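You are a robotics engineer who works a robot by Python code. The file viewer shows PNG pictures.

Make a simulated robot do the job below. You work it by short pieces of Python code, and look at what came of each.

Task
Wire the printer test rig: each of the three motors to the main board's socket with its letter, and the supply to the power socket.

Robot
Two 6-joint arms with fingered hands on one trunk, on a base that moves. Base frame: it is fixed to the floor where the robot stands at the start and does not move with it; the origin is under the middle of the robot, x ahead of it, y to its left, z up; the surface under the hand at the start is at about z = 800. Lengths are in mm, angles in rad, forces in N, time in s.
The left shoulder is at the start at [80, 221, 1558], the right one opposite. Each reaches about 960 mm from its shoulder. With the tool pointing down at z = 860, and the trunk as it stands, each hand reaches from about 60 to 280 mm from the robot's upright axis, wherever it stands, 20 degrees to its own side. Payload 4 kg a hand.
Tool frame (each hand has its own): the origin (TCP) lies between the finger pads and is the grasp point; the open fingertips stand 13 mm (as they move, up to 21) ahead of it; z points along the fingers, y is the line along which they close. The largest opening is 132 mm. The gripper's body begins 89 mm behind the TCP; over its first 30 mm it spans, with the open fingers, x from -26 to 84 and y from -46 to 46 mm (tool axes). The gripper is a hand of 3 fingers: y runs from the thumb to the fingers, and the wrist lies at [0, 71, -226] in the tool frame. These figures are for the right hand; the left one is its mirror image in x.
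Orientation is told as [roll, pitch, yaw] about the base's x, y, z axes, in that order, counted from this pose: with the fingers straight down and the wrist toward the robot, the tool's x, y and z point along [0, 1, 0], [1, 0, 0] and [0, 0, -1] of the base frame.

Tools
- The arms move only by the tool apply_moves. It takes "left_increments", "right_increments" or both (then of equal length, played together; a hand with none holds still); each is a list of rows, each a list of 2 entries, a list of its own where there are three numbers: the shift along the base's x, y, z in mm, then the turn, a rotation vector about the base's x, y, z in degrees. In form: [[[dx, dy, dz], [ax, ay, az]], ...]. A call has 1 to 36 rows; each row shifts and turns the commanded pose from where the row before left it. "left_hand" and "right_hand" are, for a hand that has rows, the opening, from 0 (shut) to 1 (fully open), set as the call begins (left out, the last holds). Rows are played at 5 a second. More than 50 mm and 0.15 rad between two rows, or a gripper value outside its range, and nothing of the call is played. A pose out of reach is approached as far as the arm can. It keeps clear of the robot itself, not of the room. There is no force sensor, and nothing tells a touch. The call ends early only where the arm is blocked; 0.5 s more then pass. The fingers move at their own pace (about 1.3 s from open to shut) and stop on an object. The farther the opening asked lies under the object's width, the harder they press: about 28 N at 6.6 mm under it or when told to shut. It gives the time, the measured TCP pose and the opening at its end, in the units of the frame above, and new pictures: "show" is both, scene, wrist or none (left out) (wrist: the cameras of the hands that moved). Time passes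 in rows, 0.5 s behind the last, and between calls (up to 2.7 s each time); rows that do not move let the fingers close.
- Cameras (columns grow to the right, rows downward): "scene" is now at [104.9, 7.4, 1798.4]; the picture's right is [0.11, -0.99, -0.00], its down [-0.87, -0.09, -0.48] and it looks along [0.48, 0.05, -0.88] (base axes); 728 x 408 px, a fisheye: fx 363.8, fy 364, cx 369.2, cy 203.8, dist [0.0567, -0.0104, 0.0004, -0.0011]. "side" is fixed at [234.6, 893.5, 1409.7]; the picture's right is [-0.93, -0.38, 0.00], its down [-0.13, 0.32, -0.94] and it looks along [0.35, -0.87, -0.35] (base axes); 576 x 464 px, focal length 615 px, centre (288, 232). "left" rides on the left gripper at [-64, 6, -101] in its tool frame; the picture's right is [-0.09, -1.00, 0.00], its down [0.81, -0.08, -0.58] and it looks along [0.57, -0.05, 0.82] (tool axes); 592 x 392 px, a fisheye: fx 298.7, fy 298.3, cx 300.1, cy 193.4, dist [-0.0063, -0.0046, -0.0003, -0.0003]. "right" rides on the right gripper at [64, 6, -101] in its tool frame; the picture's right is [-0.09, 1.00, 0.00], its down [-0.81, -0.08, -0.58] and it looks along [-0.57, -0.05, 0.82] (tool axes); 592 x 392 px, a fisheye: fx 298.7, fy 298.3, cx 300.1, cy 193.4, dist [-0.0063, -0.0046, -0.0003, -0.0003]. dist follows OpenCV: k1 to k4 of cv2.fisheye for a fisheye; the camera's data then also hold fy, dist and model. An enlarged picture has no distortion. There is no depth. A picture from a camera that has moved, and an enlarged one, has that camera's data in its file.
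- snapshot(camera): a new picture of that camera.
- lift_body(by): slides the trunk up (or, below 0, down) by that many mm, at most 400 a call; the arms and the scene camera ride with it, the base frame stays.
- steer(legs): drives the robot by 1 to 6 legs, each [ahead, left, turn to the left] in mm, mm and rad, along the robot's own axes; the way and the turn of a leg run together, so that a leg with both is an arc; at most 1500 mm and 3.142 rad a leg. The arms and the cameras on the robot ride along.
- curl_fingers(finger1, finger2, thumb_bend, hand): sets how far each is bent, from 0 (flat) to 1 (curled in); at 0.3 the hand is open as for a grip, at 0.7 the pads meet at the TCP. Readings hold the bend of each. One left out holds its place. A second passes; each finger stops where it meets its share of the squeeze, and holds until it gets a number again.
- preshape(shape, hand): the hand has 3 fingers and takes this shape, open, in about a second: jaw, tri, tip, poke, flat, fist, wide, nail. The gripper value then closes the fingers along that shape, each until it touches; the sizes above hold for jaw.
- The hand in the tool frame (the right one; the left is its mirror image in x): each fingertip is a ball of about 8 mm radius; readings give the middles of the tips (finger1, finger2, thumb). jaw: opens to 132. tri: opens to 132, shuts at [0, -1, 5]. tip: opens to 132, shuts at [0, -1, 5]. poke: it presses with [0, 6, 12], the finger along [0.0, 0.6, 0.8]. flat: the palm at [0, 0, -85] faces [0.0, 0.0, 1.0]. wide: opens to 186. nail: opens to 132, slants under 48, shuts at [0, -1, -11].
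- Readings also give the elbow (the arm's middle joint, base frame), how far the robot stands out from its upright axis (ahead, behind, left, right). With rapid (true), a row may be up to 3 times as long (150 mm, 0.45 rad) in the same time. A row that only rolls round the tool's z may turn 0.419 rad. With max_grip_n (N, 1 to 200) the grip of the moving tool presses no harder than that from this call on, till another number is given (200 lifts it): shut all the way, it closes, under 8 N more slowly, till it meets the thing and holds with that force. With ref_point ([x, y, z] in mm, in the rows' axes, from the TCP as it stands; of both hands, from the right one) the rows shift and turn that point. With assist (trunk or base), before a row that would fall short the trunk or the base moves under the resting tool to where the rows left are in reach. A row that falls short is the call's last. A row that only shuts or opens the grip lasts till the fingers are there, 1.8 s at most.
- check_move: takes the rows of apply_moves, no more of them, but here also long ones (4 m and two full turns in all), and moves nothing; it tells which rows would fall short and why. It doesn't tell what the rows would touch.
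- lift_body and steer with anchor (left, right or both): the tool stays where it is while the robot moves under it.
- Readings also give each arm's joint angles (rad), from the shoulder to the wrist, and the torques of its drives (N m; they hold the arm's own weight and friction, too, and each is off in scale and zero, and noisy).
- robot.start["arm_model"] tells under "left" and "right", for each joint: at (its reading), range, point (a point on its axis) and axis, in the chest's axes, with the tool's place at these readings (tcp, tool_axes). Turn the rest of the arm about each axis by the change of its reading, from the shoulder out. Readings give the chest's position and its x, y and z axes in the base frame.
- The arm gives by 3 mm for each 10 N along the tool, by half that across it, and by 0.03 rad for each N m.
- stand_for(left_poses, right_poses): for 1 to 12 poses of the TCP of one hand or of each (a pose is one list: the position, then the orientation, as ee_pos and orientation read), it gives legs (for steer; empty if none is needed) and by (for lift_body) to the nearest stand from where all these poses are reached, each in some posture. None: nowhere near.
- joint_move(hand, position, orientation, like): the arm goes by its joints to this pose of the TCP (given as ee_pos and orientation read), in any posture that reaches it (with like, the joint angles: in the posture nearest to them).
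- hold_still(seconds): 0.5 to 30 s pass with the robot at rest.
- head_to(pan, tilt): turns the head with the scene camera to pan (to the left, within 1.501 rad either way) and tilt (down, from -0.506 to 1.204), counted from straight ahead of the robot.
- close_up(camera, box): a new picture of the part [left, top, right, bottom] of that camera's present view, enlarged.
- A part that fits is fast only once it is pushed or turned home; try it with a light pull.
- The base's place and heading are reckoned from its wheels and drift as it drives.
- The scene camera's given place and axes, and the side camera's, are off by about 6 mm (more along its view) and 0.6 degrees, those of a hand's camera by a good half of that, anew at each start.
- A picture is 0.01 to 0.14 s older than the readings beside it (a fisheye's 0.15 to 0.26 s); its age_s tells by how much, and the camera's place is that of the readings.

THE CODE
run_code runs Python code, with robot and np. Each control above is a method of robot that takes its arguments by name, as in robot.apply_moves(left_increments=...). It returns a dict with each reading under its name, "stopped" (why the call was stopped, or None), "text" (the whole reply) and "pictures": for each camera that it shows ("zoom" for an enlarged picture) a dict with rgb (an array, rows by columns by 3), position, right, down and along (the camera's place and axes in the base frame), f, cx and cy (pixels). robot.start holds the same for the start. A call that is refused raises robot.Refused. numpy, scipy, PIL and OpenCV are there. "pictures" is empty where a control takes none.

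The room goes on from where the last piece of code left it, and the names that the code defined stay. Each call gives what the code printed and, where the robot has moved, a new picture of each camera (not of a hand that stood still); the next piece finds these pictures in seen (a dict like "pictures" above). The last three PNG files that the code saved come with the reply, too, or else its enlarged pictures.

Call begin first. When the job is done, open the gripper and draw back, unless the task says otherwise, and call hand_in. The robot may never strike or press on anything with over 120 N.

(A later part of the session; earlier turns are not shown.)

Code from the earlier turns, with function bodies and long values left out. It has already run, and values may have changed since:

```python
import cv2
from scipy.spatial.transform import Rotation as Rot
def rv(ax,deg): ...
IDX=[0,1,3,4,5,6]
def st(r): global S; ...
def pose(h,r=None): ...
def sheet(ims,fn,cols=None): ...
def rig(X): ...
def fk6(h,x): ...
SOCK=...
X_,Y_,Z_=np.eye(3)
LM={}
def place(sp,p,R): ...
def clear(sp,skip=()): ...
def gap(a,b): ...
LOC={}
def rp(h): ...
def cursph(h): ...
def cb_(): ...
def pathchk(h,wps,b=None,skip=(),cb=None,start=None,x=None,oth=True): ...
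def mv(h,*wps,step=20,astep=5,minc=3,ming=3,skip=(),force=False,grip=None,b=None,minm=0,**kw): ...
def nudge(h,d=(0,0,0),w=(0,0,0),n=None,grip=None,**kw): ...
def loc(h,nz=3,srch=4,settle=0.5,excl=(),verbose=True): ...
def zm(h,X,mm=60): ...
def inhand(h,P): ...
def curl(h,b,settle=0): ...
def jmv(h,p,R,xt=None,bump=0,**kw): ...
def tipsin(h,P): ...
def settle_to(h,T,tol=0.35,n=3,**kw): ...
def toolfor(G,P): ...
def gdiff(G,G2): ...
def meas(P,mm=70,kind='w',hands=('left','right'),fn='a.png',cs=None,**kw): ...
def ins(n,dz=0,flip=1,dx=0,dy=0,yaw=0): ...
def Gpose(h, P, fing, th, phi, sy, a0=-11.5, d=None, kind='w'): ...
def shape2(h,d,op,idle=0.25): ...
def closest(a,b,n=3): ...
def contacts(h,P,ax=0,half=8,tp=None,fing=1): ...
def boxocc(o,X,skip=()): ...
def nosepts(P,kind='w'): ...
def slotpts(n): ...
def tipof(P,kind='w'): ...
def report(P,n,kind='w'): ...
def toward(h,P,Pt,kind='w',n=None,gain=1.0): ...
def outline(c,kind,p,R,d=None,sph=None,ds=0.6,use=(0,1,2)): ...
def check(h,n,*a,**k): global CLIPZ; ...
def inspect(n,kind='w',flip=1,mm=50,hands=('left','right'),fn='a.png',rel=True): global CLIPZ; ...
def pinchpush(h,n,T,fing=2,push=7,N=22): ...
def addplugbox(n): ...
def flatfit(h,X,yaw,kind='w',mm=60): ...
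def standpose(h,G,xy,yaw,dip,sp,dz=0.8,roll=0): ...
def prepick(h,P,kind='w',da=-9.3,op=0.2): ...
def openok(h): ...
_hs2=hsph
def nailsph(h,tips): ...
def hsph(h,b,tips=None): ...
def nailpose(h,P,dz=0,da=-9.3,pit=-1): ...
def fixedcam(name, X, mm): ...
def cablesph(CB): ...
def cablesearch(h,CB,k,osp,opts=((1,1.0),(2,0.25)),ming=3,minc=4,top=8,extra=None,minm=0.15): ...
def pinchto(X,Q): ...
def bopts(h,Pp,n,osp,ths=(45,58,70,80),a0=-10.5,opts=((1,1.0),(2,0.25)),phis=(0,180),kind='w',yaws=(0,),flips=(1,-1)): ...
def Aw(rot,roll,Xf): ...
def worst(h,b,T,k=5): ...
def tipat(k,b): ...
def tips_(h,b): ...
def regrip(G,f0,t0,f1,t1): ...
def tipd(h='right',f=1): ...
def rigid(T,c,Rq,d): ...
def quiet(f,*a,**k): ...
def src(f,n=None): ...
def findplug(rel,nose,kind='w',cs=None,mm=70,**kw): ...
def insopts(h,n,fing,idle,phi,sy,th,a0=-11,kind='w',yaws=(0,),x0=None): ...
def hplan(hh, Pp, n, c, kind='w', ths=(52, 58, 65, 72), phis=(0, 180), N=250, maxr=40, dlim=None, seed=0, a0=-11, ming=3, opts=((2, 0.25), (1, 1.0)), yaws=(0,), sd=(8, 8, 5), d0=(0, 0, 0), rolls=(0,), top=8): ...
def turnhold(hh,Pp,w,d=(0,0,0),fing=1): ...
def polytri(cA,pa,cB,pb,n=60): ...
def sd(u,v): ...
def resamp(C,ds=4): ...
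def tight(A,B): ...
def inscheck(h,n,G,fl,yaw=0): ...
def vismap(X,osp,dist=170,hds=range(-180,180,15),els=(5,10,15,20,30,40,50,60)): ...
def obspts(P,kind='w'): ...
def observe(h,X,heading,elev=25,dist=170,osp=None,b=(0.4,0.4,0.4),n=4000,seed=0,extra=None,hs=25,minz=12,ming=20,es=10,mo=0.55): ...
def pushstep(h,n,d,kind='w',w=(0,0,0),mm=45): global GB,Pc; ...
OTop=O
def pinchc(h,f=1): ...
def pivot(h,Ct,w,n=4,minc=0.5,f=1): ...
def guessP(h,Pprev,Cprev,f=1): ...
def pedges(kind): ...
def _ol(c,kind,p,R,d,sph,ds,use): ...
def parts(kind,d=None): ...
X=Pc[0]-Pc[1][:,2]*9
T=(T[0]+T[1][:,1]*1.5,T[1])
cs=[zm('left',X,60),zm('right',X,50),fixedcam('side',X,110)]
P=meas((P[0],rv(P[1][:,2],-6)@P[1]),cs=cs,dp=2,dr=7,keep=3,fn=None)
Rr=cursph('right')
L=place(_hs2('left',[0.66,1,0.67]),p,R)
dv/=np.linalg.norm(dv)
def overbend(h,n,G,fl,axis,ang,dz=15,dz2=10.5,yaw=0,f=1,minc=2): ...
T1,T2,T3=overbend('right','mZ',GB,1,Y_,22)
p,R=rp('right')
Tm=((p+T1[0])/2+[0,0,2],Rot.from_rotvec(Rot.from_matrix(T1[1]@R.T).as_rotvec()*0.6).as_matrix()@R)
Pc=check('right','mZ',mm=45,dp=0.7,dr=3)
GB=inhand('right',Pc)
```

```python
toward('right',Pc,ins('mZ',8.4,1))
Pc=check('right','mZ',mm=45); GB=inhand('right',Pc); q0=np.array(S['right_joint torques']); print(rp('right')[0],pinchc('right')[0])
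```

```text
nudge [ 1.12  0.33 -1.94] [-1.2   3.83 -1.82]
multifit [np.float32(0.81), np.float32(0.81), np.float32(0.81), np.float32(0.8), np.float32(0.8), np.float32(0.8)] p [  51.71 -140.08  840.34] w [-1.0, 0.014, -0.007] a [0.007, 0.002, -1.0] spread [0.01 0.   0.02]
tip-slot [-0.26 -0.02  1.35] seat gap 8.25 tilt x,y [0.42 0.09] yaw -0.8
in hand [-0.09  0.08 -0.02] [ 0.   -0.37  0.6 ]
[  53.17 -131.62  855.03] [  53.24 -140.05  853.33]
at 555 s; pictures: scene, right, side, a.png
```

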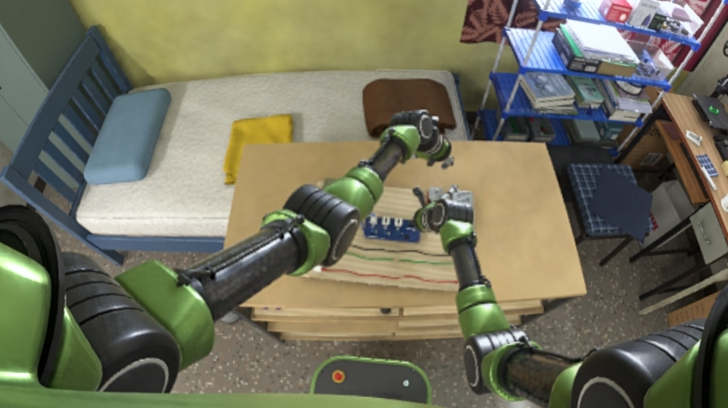

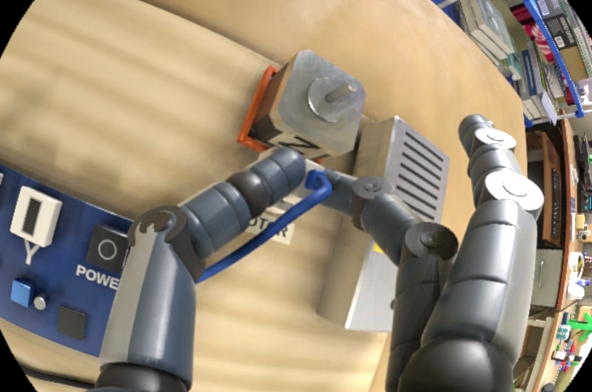

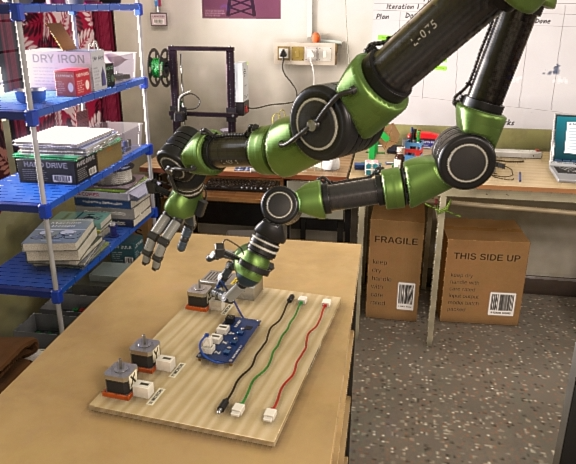

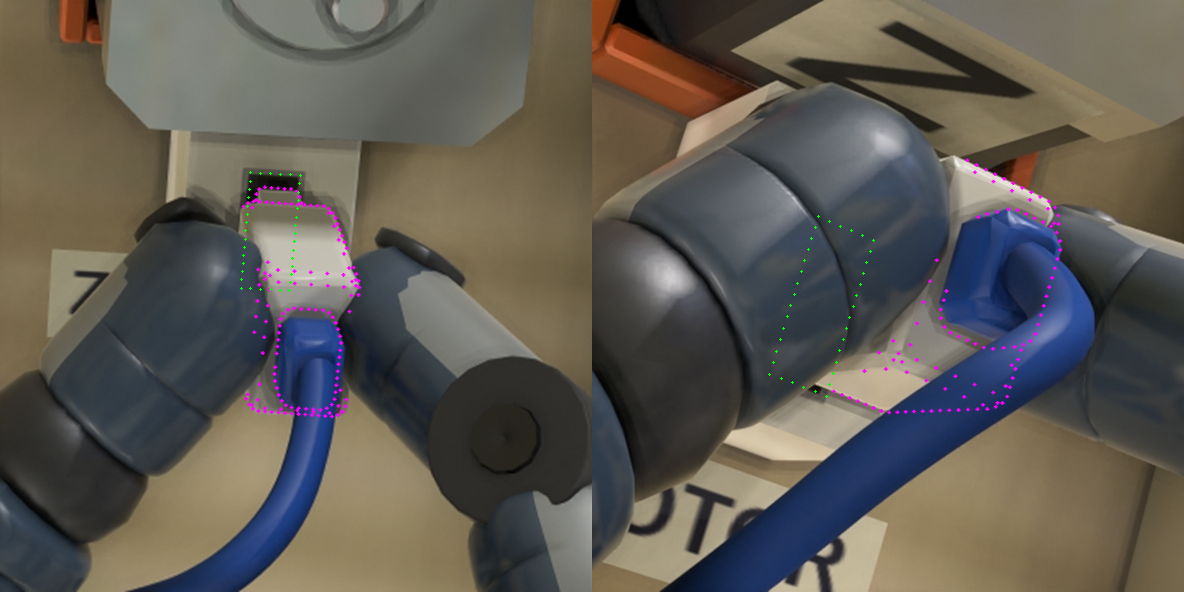

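```python
pushstep('right','mZ',[0.5,0.1,-3.3]); print(rp('right')[0],pinchc('right')[0])
```

```text
multifit [np.float32(0.79), np.float32(0.79), np.float32(0.79), np.float32(0.78), np.float32(0.78), np.float32(0.78)] p [  52.74 -139.74  837.78] w [-1.0, 0.019, -0.01] a [0.01, 0.033, -0.999] spread [0.11 0.1  0.18]
tip-slot [ 0.79  0.53 -1.2 ] seat gap 5.69 tilt x,y [0.6 1.9] yaw -1.1
in hand [ 0.05 -0.48 -1.14] [-1.97 -0.23  0.25]
dq [ 0.44 -0.94  0.1  -1.79 -0.12 -0.32  0.17] [[-11.9, 13.8, 3.4], [0.1, -2.5, 1.9]] [0.25, 0.67, 0.73]
[  54.29 -130.76  851.31] [  54.42 -139.18  849.62]
at 556 s; pictures: scene, side, a.png
```

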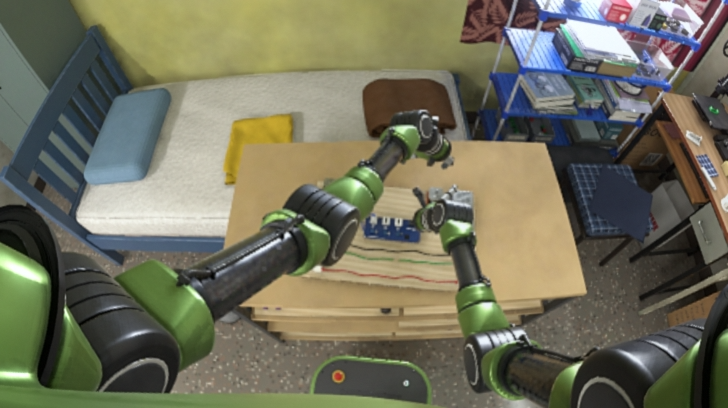

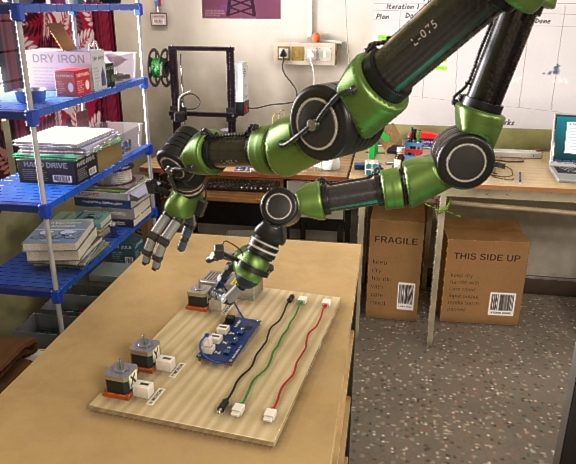

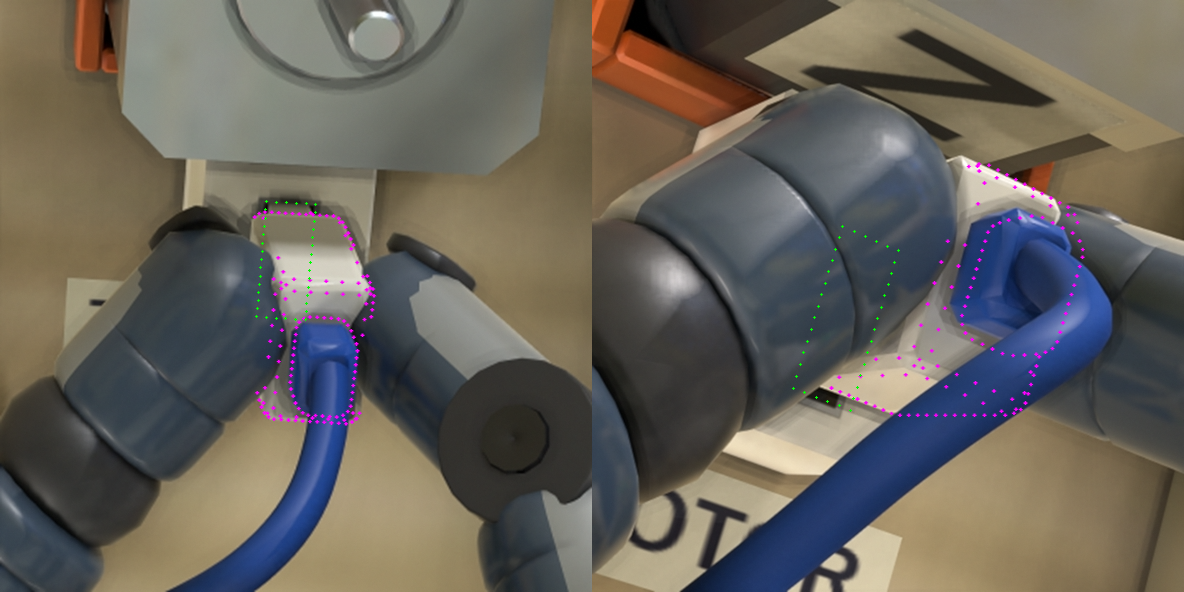

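```python
nudge('right',[0.9,0.9,-11],n=5); print('dq',np.array(S['right_joint torques'])-q0,S['right_fingertips'],rig(pose('right')[0]))
GB=(GB[0],GB[1])
pushstep('right','mZ',[-0.5,-0.4,3.5]); print(rp('right')[0],pinchc('right')[0])
```

```text
dq [-4.59 -4.91 -0.11 -4.5   1.59 -1.74  0.05] [[12.1, 78.9, 3.3], [-11.5, 12.6, 5.0], [0.0, -7.2, 3.0]] [  55.37 -129.91  845.49]
multifit [np.float32(0.81), np.float32(0.81), np.float32(0.81), np.float32(0.81), np.float32(0.8), np.float32(0.75)] p [  52.32 -139.04  834.16] w [-0.999, 0.001, 0.052] a [-0.051, -0.178, -0.983] spread [0.02 0.04 0.19]
tip-slot [-0.06 -0.22 -4.71] seat gap 2.07 tilt x,y [ -2.93 -10.19] yaw -0.1
in hand [ 1.21 -0.03 -5.05] [12.72  3.34 -1.14]
dq [ 1.44  0.18  0.05  0.23 -0.35  0.11  0.07] [[-11.5, 12.6, 5.0], [-0.7, -4.8, 2.0]] [0.25, 0.67, 0.73]
[  55.13 -129.97  842.73] [  55.17 -137.26  839.36]
at 559 s; pictures: scene, right, side, a.png
```

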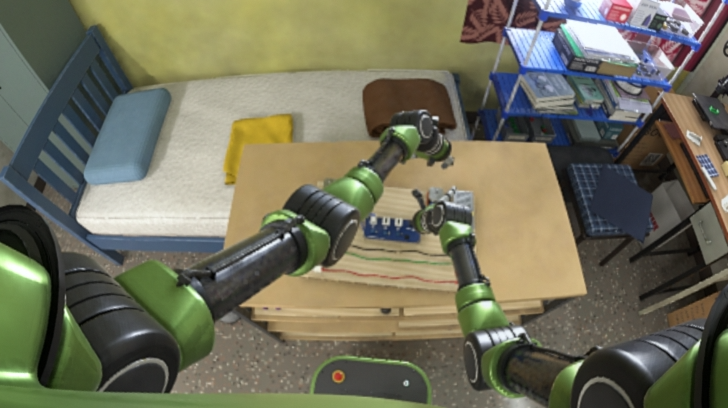

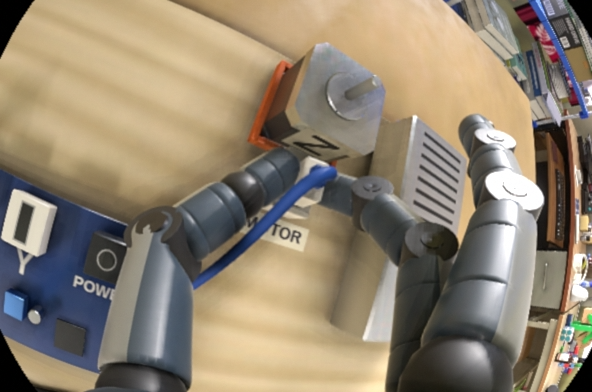

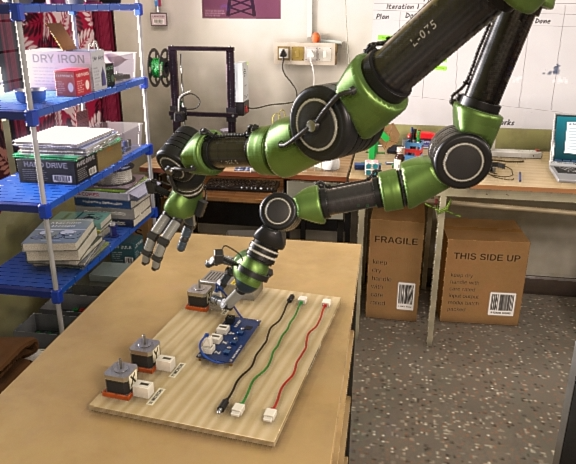

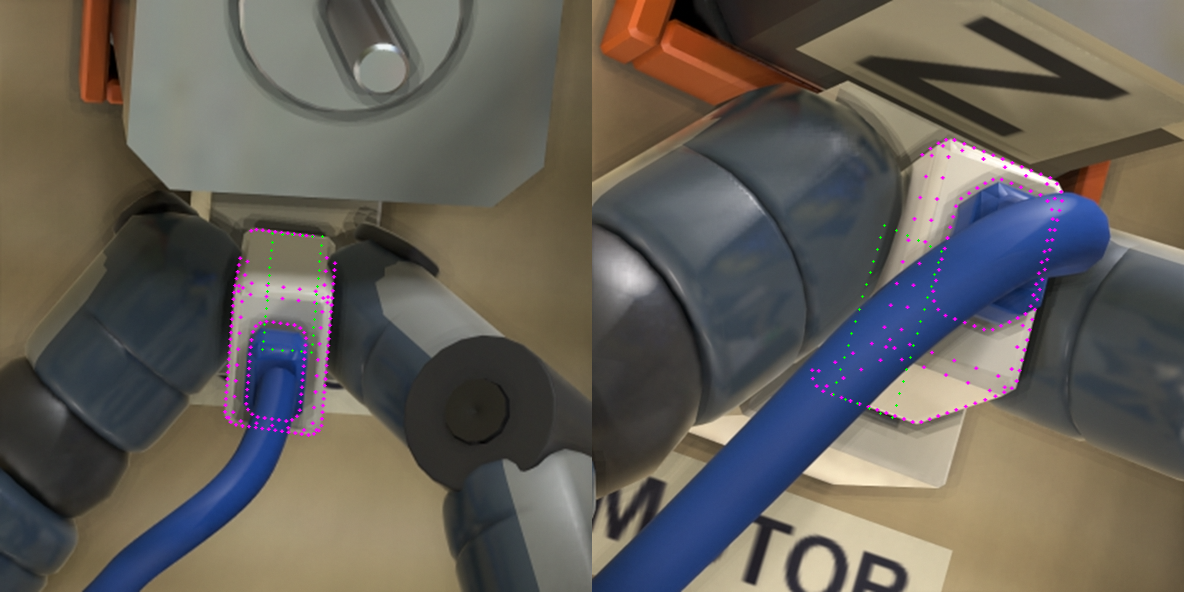

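```python
loc('right',excl=('mZ',)); loc('left',settle=0,excl=('mZ',)); print(rig(pose('right')[0]),S['right_fingertips'],np.array(S['right_joint torques'])-q0)
print([(o[0],np.round(o[1]-LM[o[0]]['C'],1)) for o in LOC['right']['ob']])
CLIPZ=SOCK['mZ'][2]
X=SOCK['mZ']+[0,0,10]; cs=[zm('left',X,45),zm('right',X,45),fixedcam('side',X,110)]
Pc=meas(Pc,cs=cs,dp=1,dr=4,keep=3,fn=None); CLIPZ=0; report(Pc,'mZ'); print(tipsin('right',Pc))
sheet([cv2.resize(i,(592,592)) for i in meas.ims],'a.png',3)
```

```text
loc right [  55.17 -129.98  842.78] off [ 0.29 -0.4  -0.1 ] sd [0.05 0.05 0.12] vs read [ 0.86  0.42 -0.82] n 8 res 0.26
loc left [135.71 -91.62 945.97] off [-0.57  0.45  0.7 ] sd [0.45 0.24 0.65] vs read [0.05 0.05 1.28] n 5 res 0.28
[  54.31 -130.4   843.59] [[12.1, 78.9, 3.3], [-11.5, 12.6, 5.0], [-0.7, -4.8, 2.0]] [ 0.96  0.42  0.01  0.04 -0.42  0.06  0.09]
[('bY', array([-0.2,  0.4,  0. ])), ('labZb', array([-0.1,  0.6,  0. ])), ('tY', array([-0.7,  0.4,  0. ])), ('bY', array([-0.3,  0.4,  0. ])), ('tY', array([-0.7,  0.5,  0. ])), ('labZb', array([-0.2,  0.4,  0. ])), ('bY', array([-0.3,  0.4,  0. ])), ('tY', array([-0.7,  0.4,  0. ]))]
side off [1.51 2.62 0.  ] 11 [0.47 0.41 0.  ]
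multifit [np.float32(0.78), np.float32(0.78), np.float32(0.77), np.float32(0.77), np.float32(0.76), np.float32(0.76)] p [  52.33 -138.69  834.72] w [-0.999, 0.002, 0.035] a [-0.035, -0.166, -0.985] spread [0.05 0.32 0.27]
tip-slot [ 0.07  0.2  -4.16] seat gap 2.64 tilt x,y [-1.99 -9.54] yaw -0.1
[[-37.25 -54.39 -46.59]
 [ -3.06  -9.94  -3.81]
 [ -2.48  11.26  -6.19]]
at 560 s; pictures: scene, side, a.png
```

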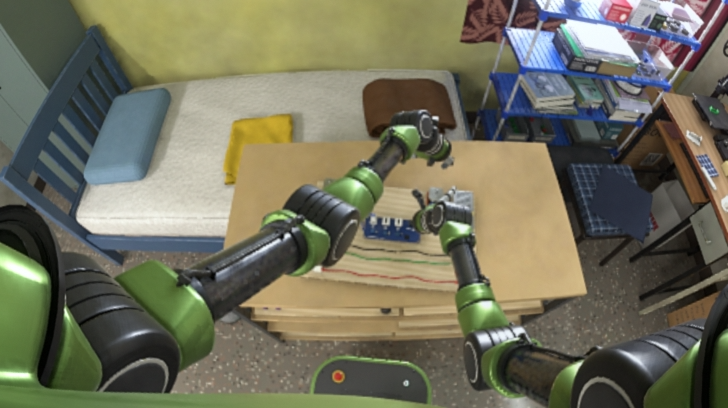

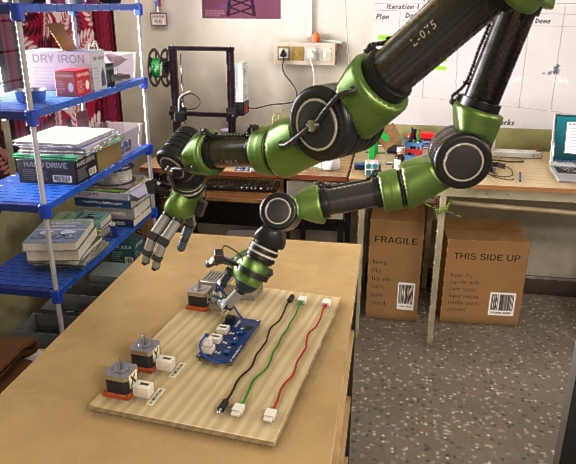

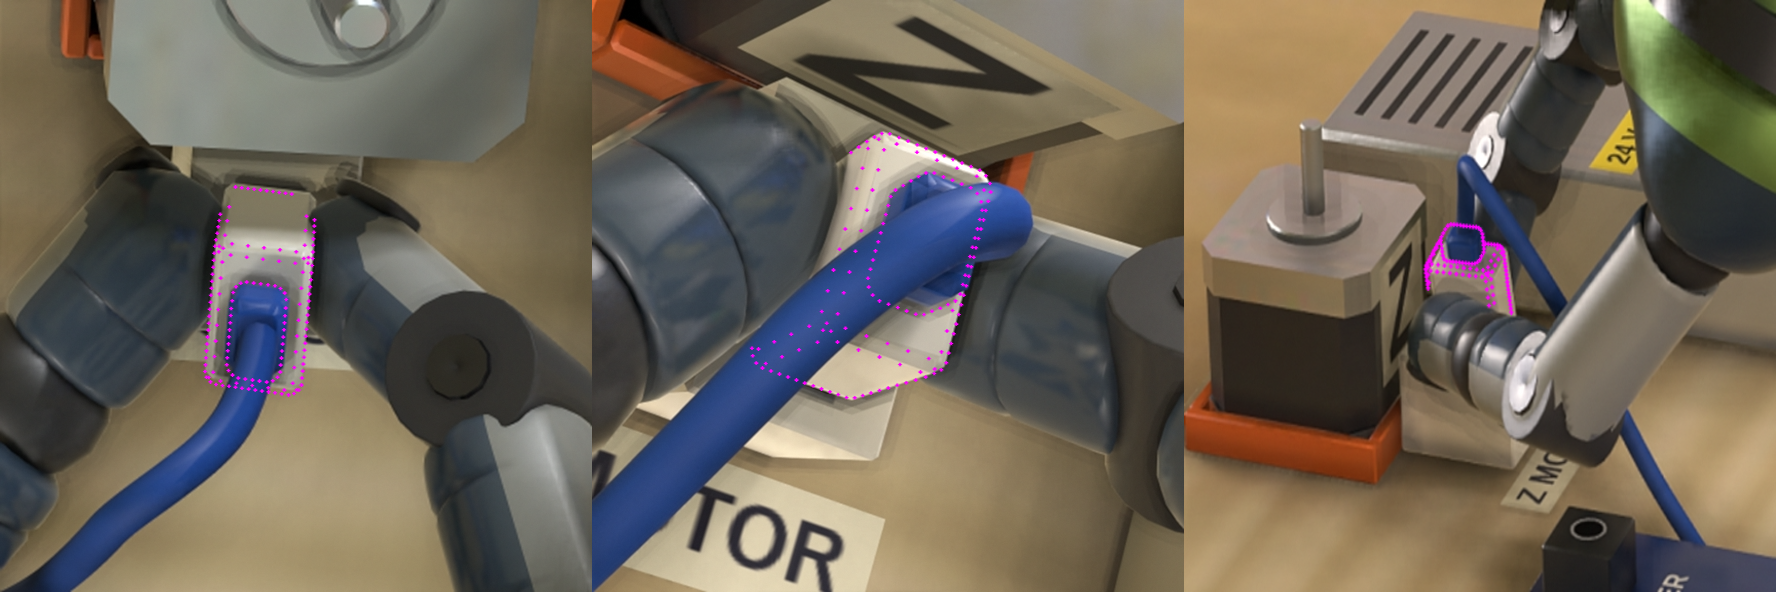

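```python
nudge('right',[-0.3,-1.8,0],n=2); print('dq',np.array(S['right_joint torques'])-q0)
curl('right',[None,0.65,0.66],0.5)
def insp3(n,Pp,kind='w',mm=45,settle=0.5,side=True,dp=1.2,dr=5):
    global CLIPZ
    loc('right',settle=settle,verbose=False,excl=(n,)); loc('left',settle=0,verbose=False,excl=(n,))
    X=SOCK[n]+[0,0,10]; cs=[zm('left',X,mm),zm('right',X,mm)]+([fixedcam('side',X,100)] if side else [])
    CLIPZ=SOCK[n][2]
    try: Q=meas(Pp,kind=kind,cs=cs,dp=dp,dr=dr,keep=3,fn=None)
    finally: CLIPZ=0
    report(Q,n,kind); sheet([cv2.resize(i,(592,592)) for i in meas.ims],'a.png',len(cs)); return Q
Pc=insp3('mZ',ins('mZ',1.2,1)); print(tipsin('right',Pc))
```

```text
dq [ 3.24 -0.82  0.15  0.5  -0.89  0.02  0.19]
curl right [0.25, 0.65, 0.66] [[12.1, 78.9, 3.3], [-11.6, 15.9, 5.3], [0.3, -16.1, 4.2]]
side off [1.51 2.63 0.  ] 11 [0.47 0.41 0.  ]
multifit [np.float32(0.75), np.float32(0.74), np.float32(0.74), np.float32(0.73), np.float32(0.73), np.float32(0.73)] p [  51.48 -138.44  833.99] w [-0.997, -0.07, -0.021] a [0.025, -0.051, -0.998] spread [0.45 0.34 0.39]
tip-slot [-0.38  1.25 -4.98] seat gap 1.91 tilt x,y [ 1.41 -2.93] yaw 4.0
[[-35.96 -53.32 -50.6 ]
 [ -3.11 -14.72  -6.1 ]
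 [ -1.17  18.28   2.62]]
at 562 s; pictures: scene, right, side, a.png
```

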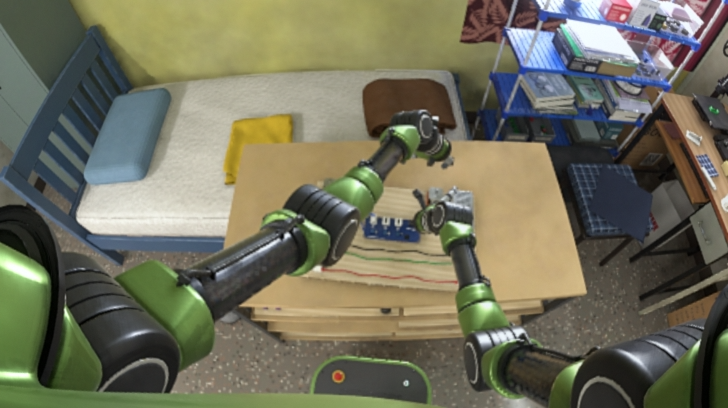

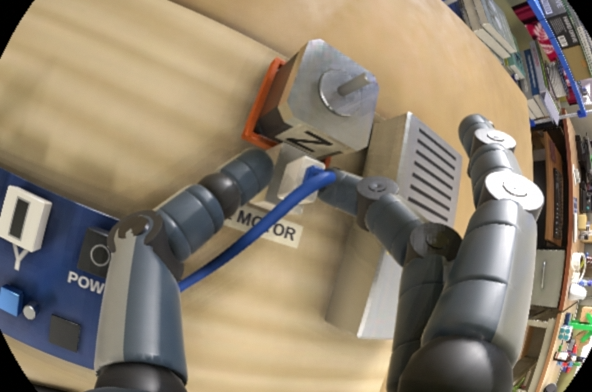

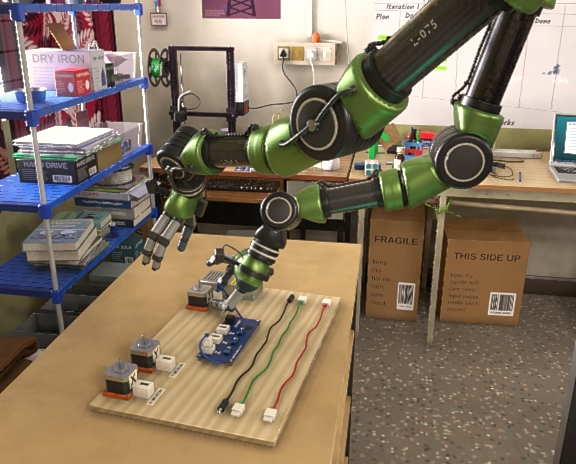

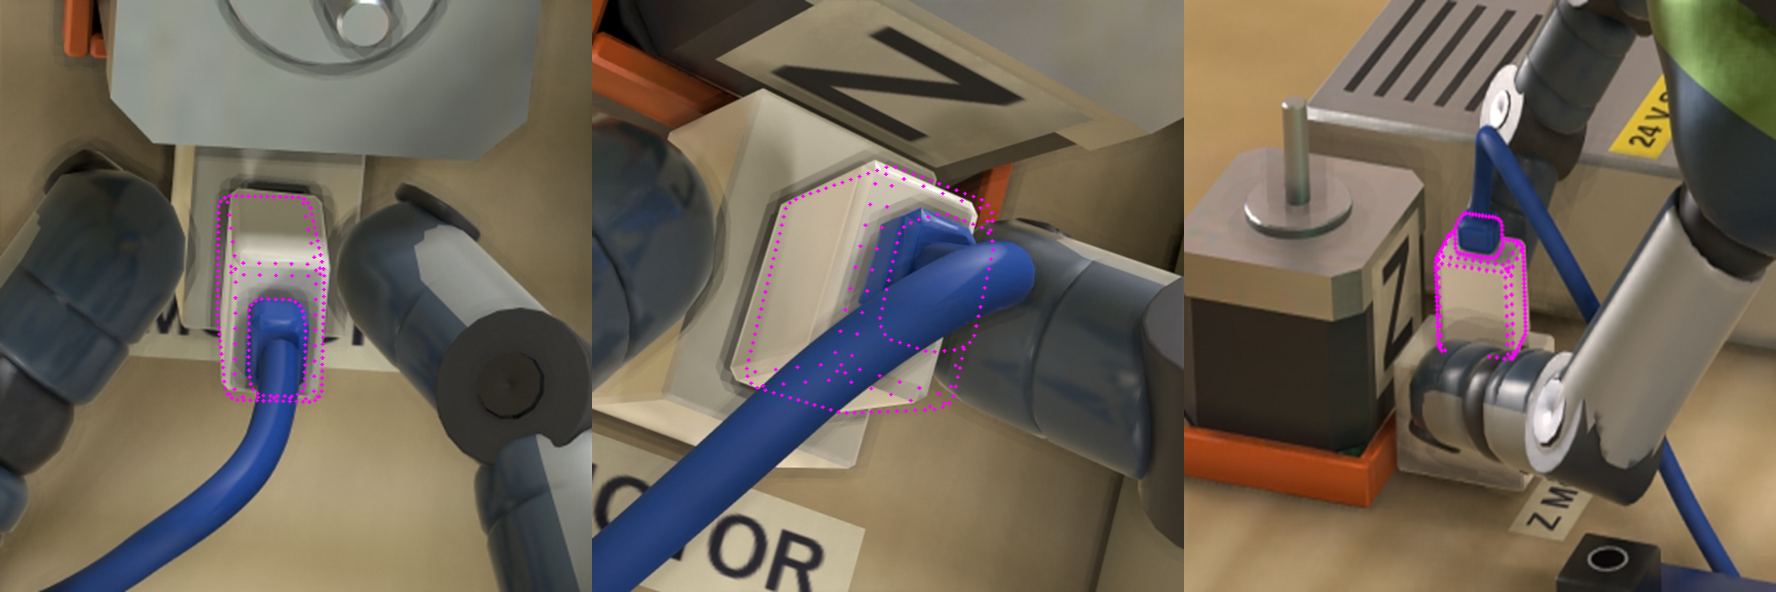

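```python
def insp3(n,Pp=None,kind='w',mm=45,settle=0.5,side=True,dp=0.8,dr=4,hands=('left','right'),fl=1,cs=None):
    global CLIPZ
    if cs is None:
        for i,h in enumerate(hands): loc(h,settle=settle if i==0 else 0,verbose=False,excl=(n,))
        X=SOCK[n]+[0,0,10]; cs=[zm(h,X,mm) for h in hands]+([fixedcam('side',X,100)] if side else [])
    CLIPZ=SOCK[n][2]; L=6.9 if kind=='w' else 9.1
    def prior(p,R):
        tp=p+R[:,2]*L*0.6-SOCK[n]; return np.r_[tp[:2]/0.25,(R[1,0]/0.03 if kind=='w' else 0)]
    try: Q=meas(Pp or ins(n,0.7,fl),kind=kind,cs=cs,dp=[0.3,0.3,dp*1.5],dr=dr,keep=4,fn=None,prior=prior)
    finally: CLIPZ=0
    report(Q,n,kind); sheet([cv2.resize(i,(592,592)) for i in meas.ims],'a.png',len(cs)); return Q
nudge('right',[-1,0,11],n=3)
Pc=insp3('mZ'); print(tipsin('right',Pc)); print(LOC['right']['off'],LOC['left']['off'],list(LM))
```

```text
side off [1.69 2.87 0.  ] 12 [0.49 0.41 0.  ]
multifit [np.float32(0.81), np.float32(0.81), np.float32(0.81), np.float32(0.81), np.float32(0.81), np.float32(0.8)] p [  52.46 -139.07  834.63] w [-0.999, -0.001, -0.053] a [0.052, -0.096, -0.994] spread [0.11 0.02 0.11]
tip-slot [ 0.8   0.31 -4.31] seat gap 2.55 tilt x,y [ 3.01 -5.48] yaw 0.1
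[[-39.93 -53.81 -60.25]
 [ -3.19 -15.8  -18.37]
 [  1.32  17.33 -11.18]]
[-0.21  0.17 -0.37] [-0.46  0.47  0.63] ['mX', 'mY', 'mZ', 'bZ', 'bX', 'bY', 'bP', 'sup', 'labXa', 'labXb', 'labYa', 'labYb', 'labZa', 'labZb', 'pow', 'pcb', 'tZ', 'tX', 'tY', 'slab']
at 564 s; pictures: scene, right, side, a.png
```

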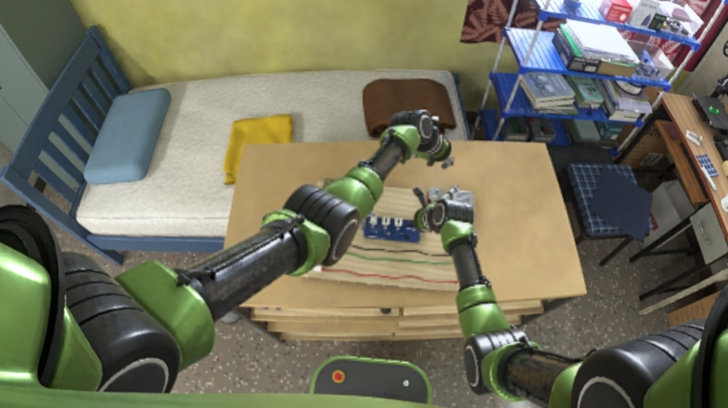

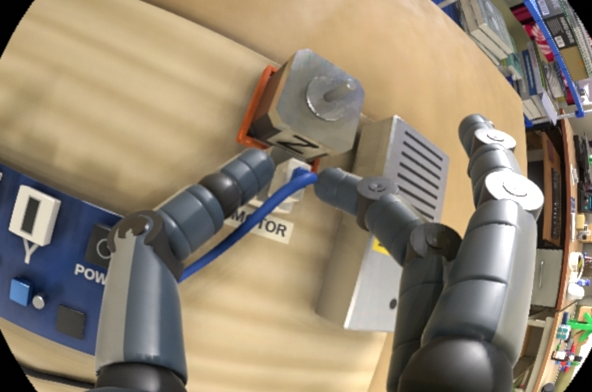

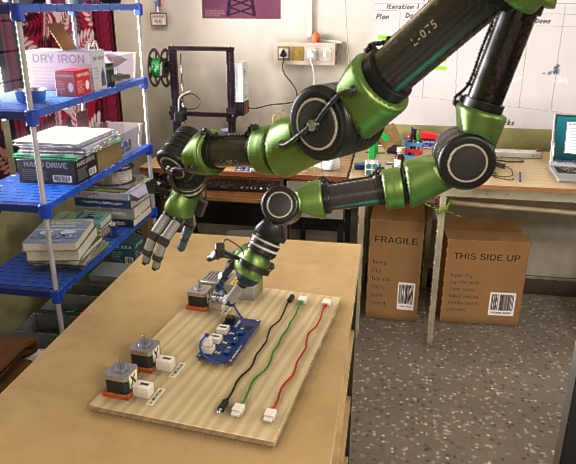

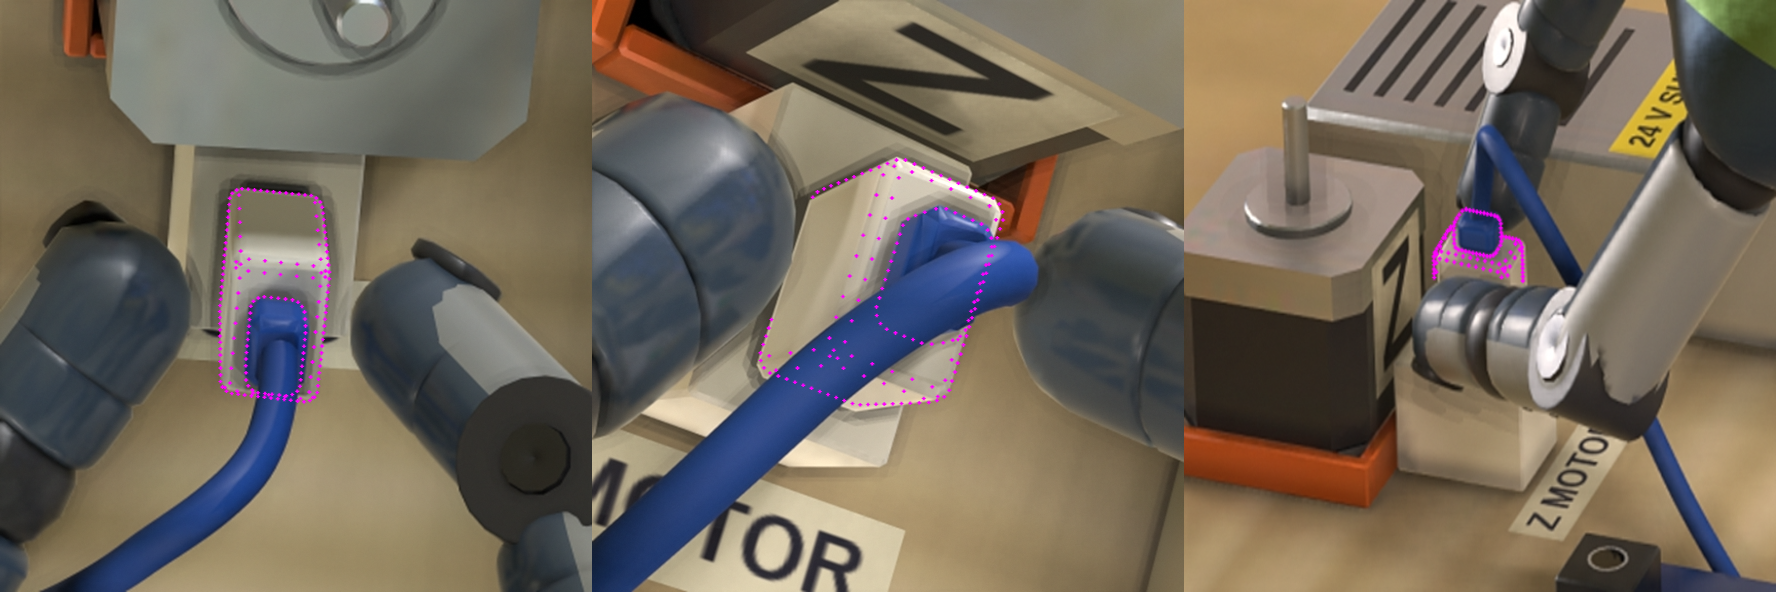

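```python
def backpose(h,Pp,fing=2,th=48,phi=180,sy=1,kind='w',a0=None,d=2.5):
    return Gpose(h,Pp,fing,th,phi,sy,a0=a0 or (-25.5 if kind=='w' else -29.5),d=d,kind=kind)[:2]
Pu=(Pc[0]+(Pc[1][:,2]*-25.5-np.array([0,0,25.5]))*[1,1,0]*0.7,ins('mZ',0,1)[1])
T=backpose('right',Pu); print(T[0],rp('right')[0],np.degrees(Rot.from_matrix(T[1]@rp('right')[1].T).magnitude()))
Tend=backpose('right',ins('mZ',-3,1)); print(clear(place(_hs2('right',[0.25,0.72,0.72]),*Tend)))
mv('right',T,step=4,astep=3,minc=2); loc('right',verbose=False,excl=('mZ',)); settle_to('right',T,tol=0.5,n=1,excl=('mZ',))
curl('right',[None,0.76,0.715],0.6); print(tipd(),pinchc('right'))
Pc=insp3('mZ',Pc); print(tipsin('right',Pc),pinchc('right')); q0=np.array(S['right_joint torques'])
```

```text
[  51.29 -133.42  866.74] [  52.98 -132.51  855.56] 7.456929499498086
(12.1, 'mZm')
mv right margin 0.958 clear (8.6, 'mZm') gap 41.6 err [-0.3  -0.53  0.85] 0.3
settled right [ 0.74 -0.21  0.11]
curl right [0.25, 0.73, 0.7] [[12.1, 78.9, 3.3], [-12.0, 4.1, 1.1], [0.6, -8.2, 3.8]]
17.8 (array([  46.77, -135.21,  862.67]), array([-0.2 , -0.98,  0.09]))
side off [1.8  2.97 0.  ] 13 [0.51 0.42 0.  ]
multifit [np.float32(0.79), np.float32(0.79), np.float32(0.79), np.float32(0.79), np.float32(0.79), np.float32(0.79)] p [  51.52 -140.1   833.95] w [-0.989, -0.1, -0.106] a [0.121, -0.155, -0.981] spread [0.12 0.19 0.02]
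tip-slot [ 0.33 -1.12 -4.9 ] seat gap 1.86 tilt x,y [ 6.92 -8.86] yaw 5.8
[[-44.09 -59.9  -65.44]
 [  1.97  -8.61 -27.7 ]
 [ -2.76   8.12 -28.08]] (array([  48.73, -135.79,  861.53]), array([-0.2 , -0.98,  0.09]))
at 569 s; pictures: scene, right, side, a.png
```

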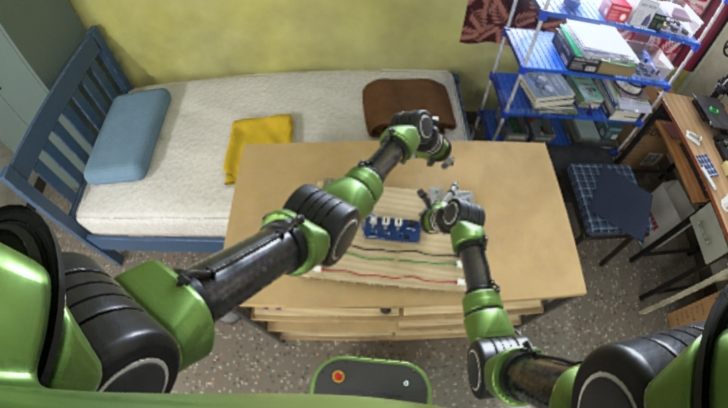

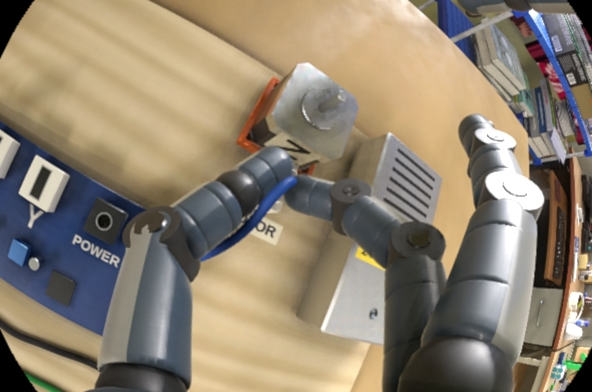

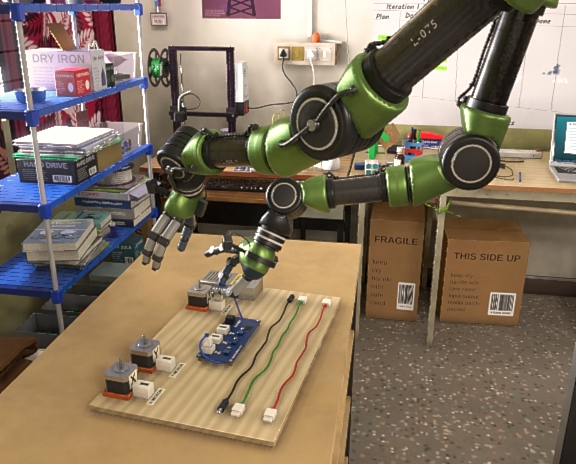

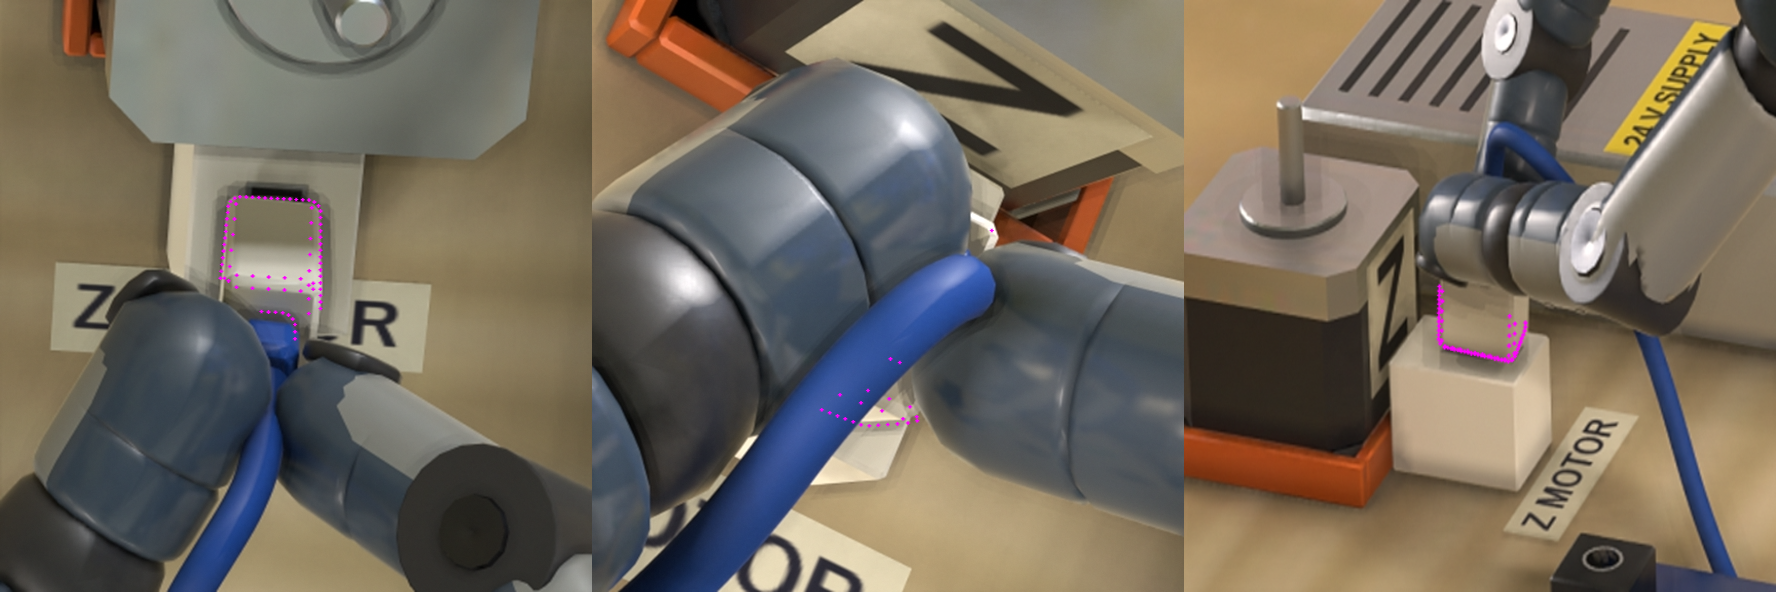

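```python
nudge('right',[3.3,-4.4,-2.5],n=3)
Pc=insp3('mZ',ins('mZ',2,1)); print(tipsin('right',Pc),pinchc('right')); print('dq',np.array(S['right_joint torques'])-q0)
```

```text
side off [1.8  2.97 0.  ] 13 [0.51 0.42 0.  ]
multifit [np.float32(0.79), np.float32(0.78), np.float32(0.78), np.float32(0.78), np.float32(0.78), np.float32(0.78)] p [  51.49 -139.99  833.21] w [-1.0, -0.015, -0.008] a [0.008, -0.037, -0.999] spread [0.08 0.01 0.11]
tip-slot [-0.48 -0.2  -5.77] seat gap 1.13 tilt x,y [ 0.46 -2.12] yaw 0.9
[[-44.68 -51.62 -77.01]
 [  2.13  -7.15 -28.07]
 [ -2.41   9.02 -26.71]] (array([  51.53, -137.87,  860.68]), array([-0.27, -0.96,  0.08]))
dq [-0.5  -1.8  -0.05 -1.13 -0.11 -0.15  0.24]
at 571 s; pictures: scene, right, side, a.png
```

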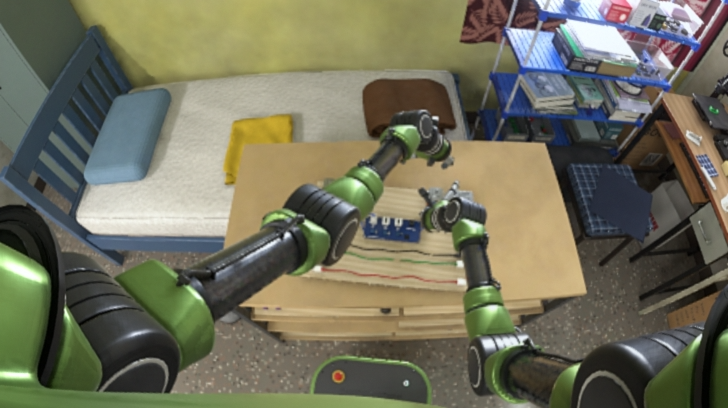

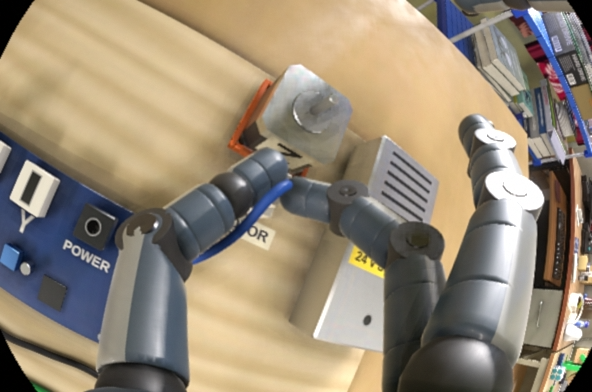

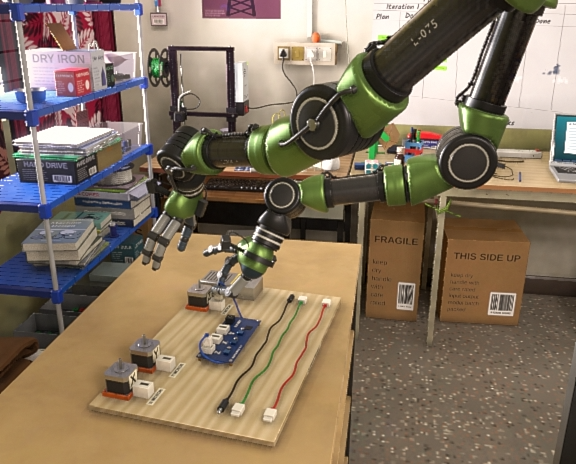

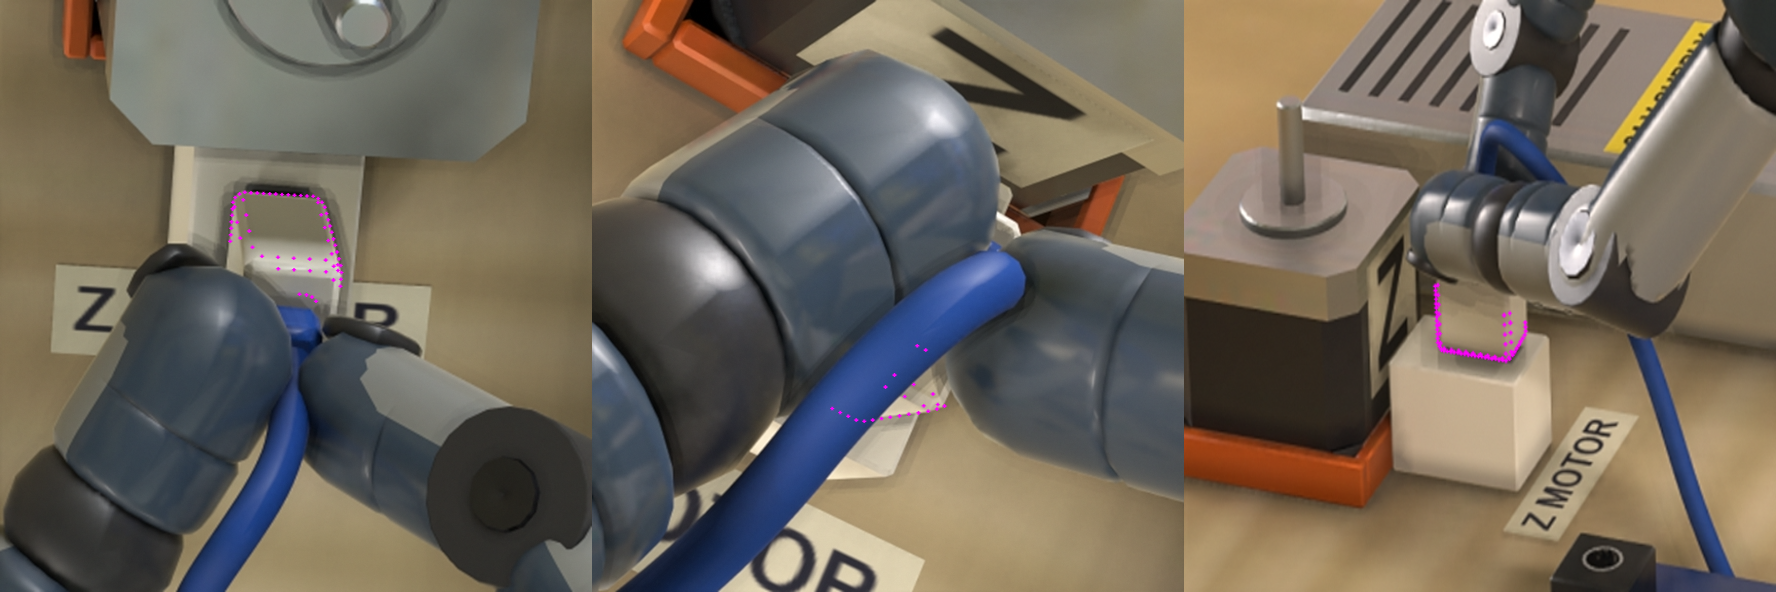

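```python
def force(h,dq):
    x=np.array(S[h+'_joint angles'])[IDX]; cb=cb_(); C=rv(Z_,cb[3]); J=[]
    p0=fk6(h,x)[0]
    for i in range(6):
        e=np.zeros(6); e[i]=1e-4; J.append(C@(fk6(h,x+e)[0]-p0)/1e-4/1000)
    return np.linalg.lstsq(np.array(J),np.array(dq)[IDX],rcond=None)[0]
src(fk6); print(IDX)
nudge('right',[0.8,-1.6,-6],n=4)
Pc=insp3('mZ',ins('mZ',1.5,1)); print(tipsin('right',Pc),pinchc('right')); dq=np.array(S['right_joint torques'])-q0; print('dq',dq,force('right',dq))
```

```text
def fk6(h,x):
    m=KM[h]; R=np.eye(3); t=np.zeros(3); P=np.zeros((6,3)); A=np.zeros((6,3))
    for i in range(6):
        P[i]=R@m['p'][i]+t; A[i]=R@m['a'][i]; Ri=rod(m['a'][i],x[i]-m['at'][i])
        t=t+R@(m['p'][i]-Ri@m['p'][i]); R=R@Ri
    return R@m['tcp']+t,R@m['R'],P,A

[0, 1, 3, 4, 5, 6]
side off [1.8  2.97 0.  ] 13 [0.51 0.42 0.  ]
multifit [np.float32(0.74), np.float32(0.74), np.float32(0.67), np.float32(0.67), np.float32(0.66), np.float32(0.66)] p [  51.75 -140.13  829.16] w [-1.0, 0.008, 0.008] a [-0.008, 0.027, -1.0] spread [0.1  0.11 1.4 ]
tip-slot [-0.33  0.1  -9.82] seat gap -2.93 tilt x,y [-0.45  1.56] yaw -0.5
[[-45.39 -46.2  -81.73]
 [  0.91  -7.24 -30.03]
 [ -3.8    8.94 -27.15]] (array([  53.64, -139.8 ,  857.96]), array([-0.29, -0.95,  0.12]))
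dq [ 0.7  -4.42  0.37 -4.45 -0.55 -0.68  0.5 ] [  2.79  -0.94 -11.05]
at 573 s; pictures: scene, right, side, a.png
```

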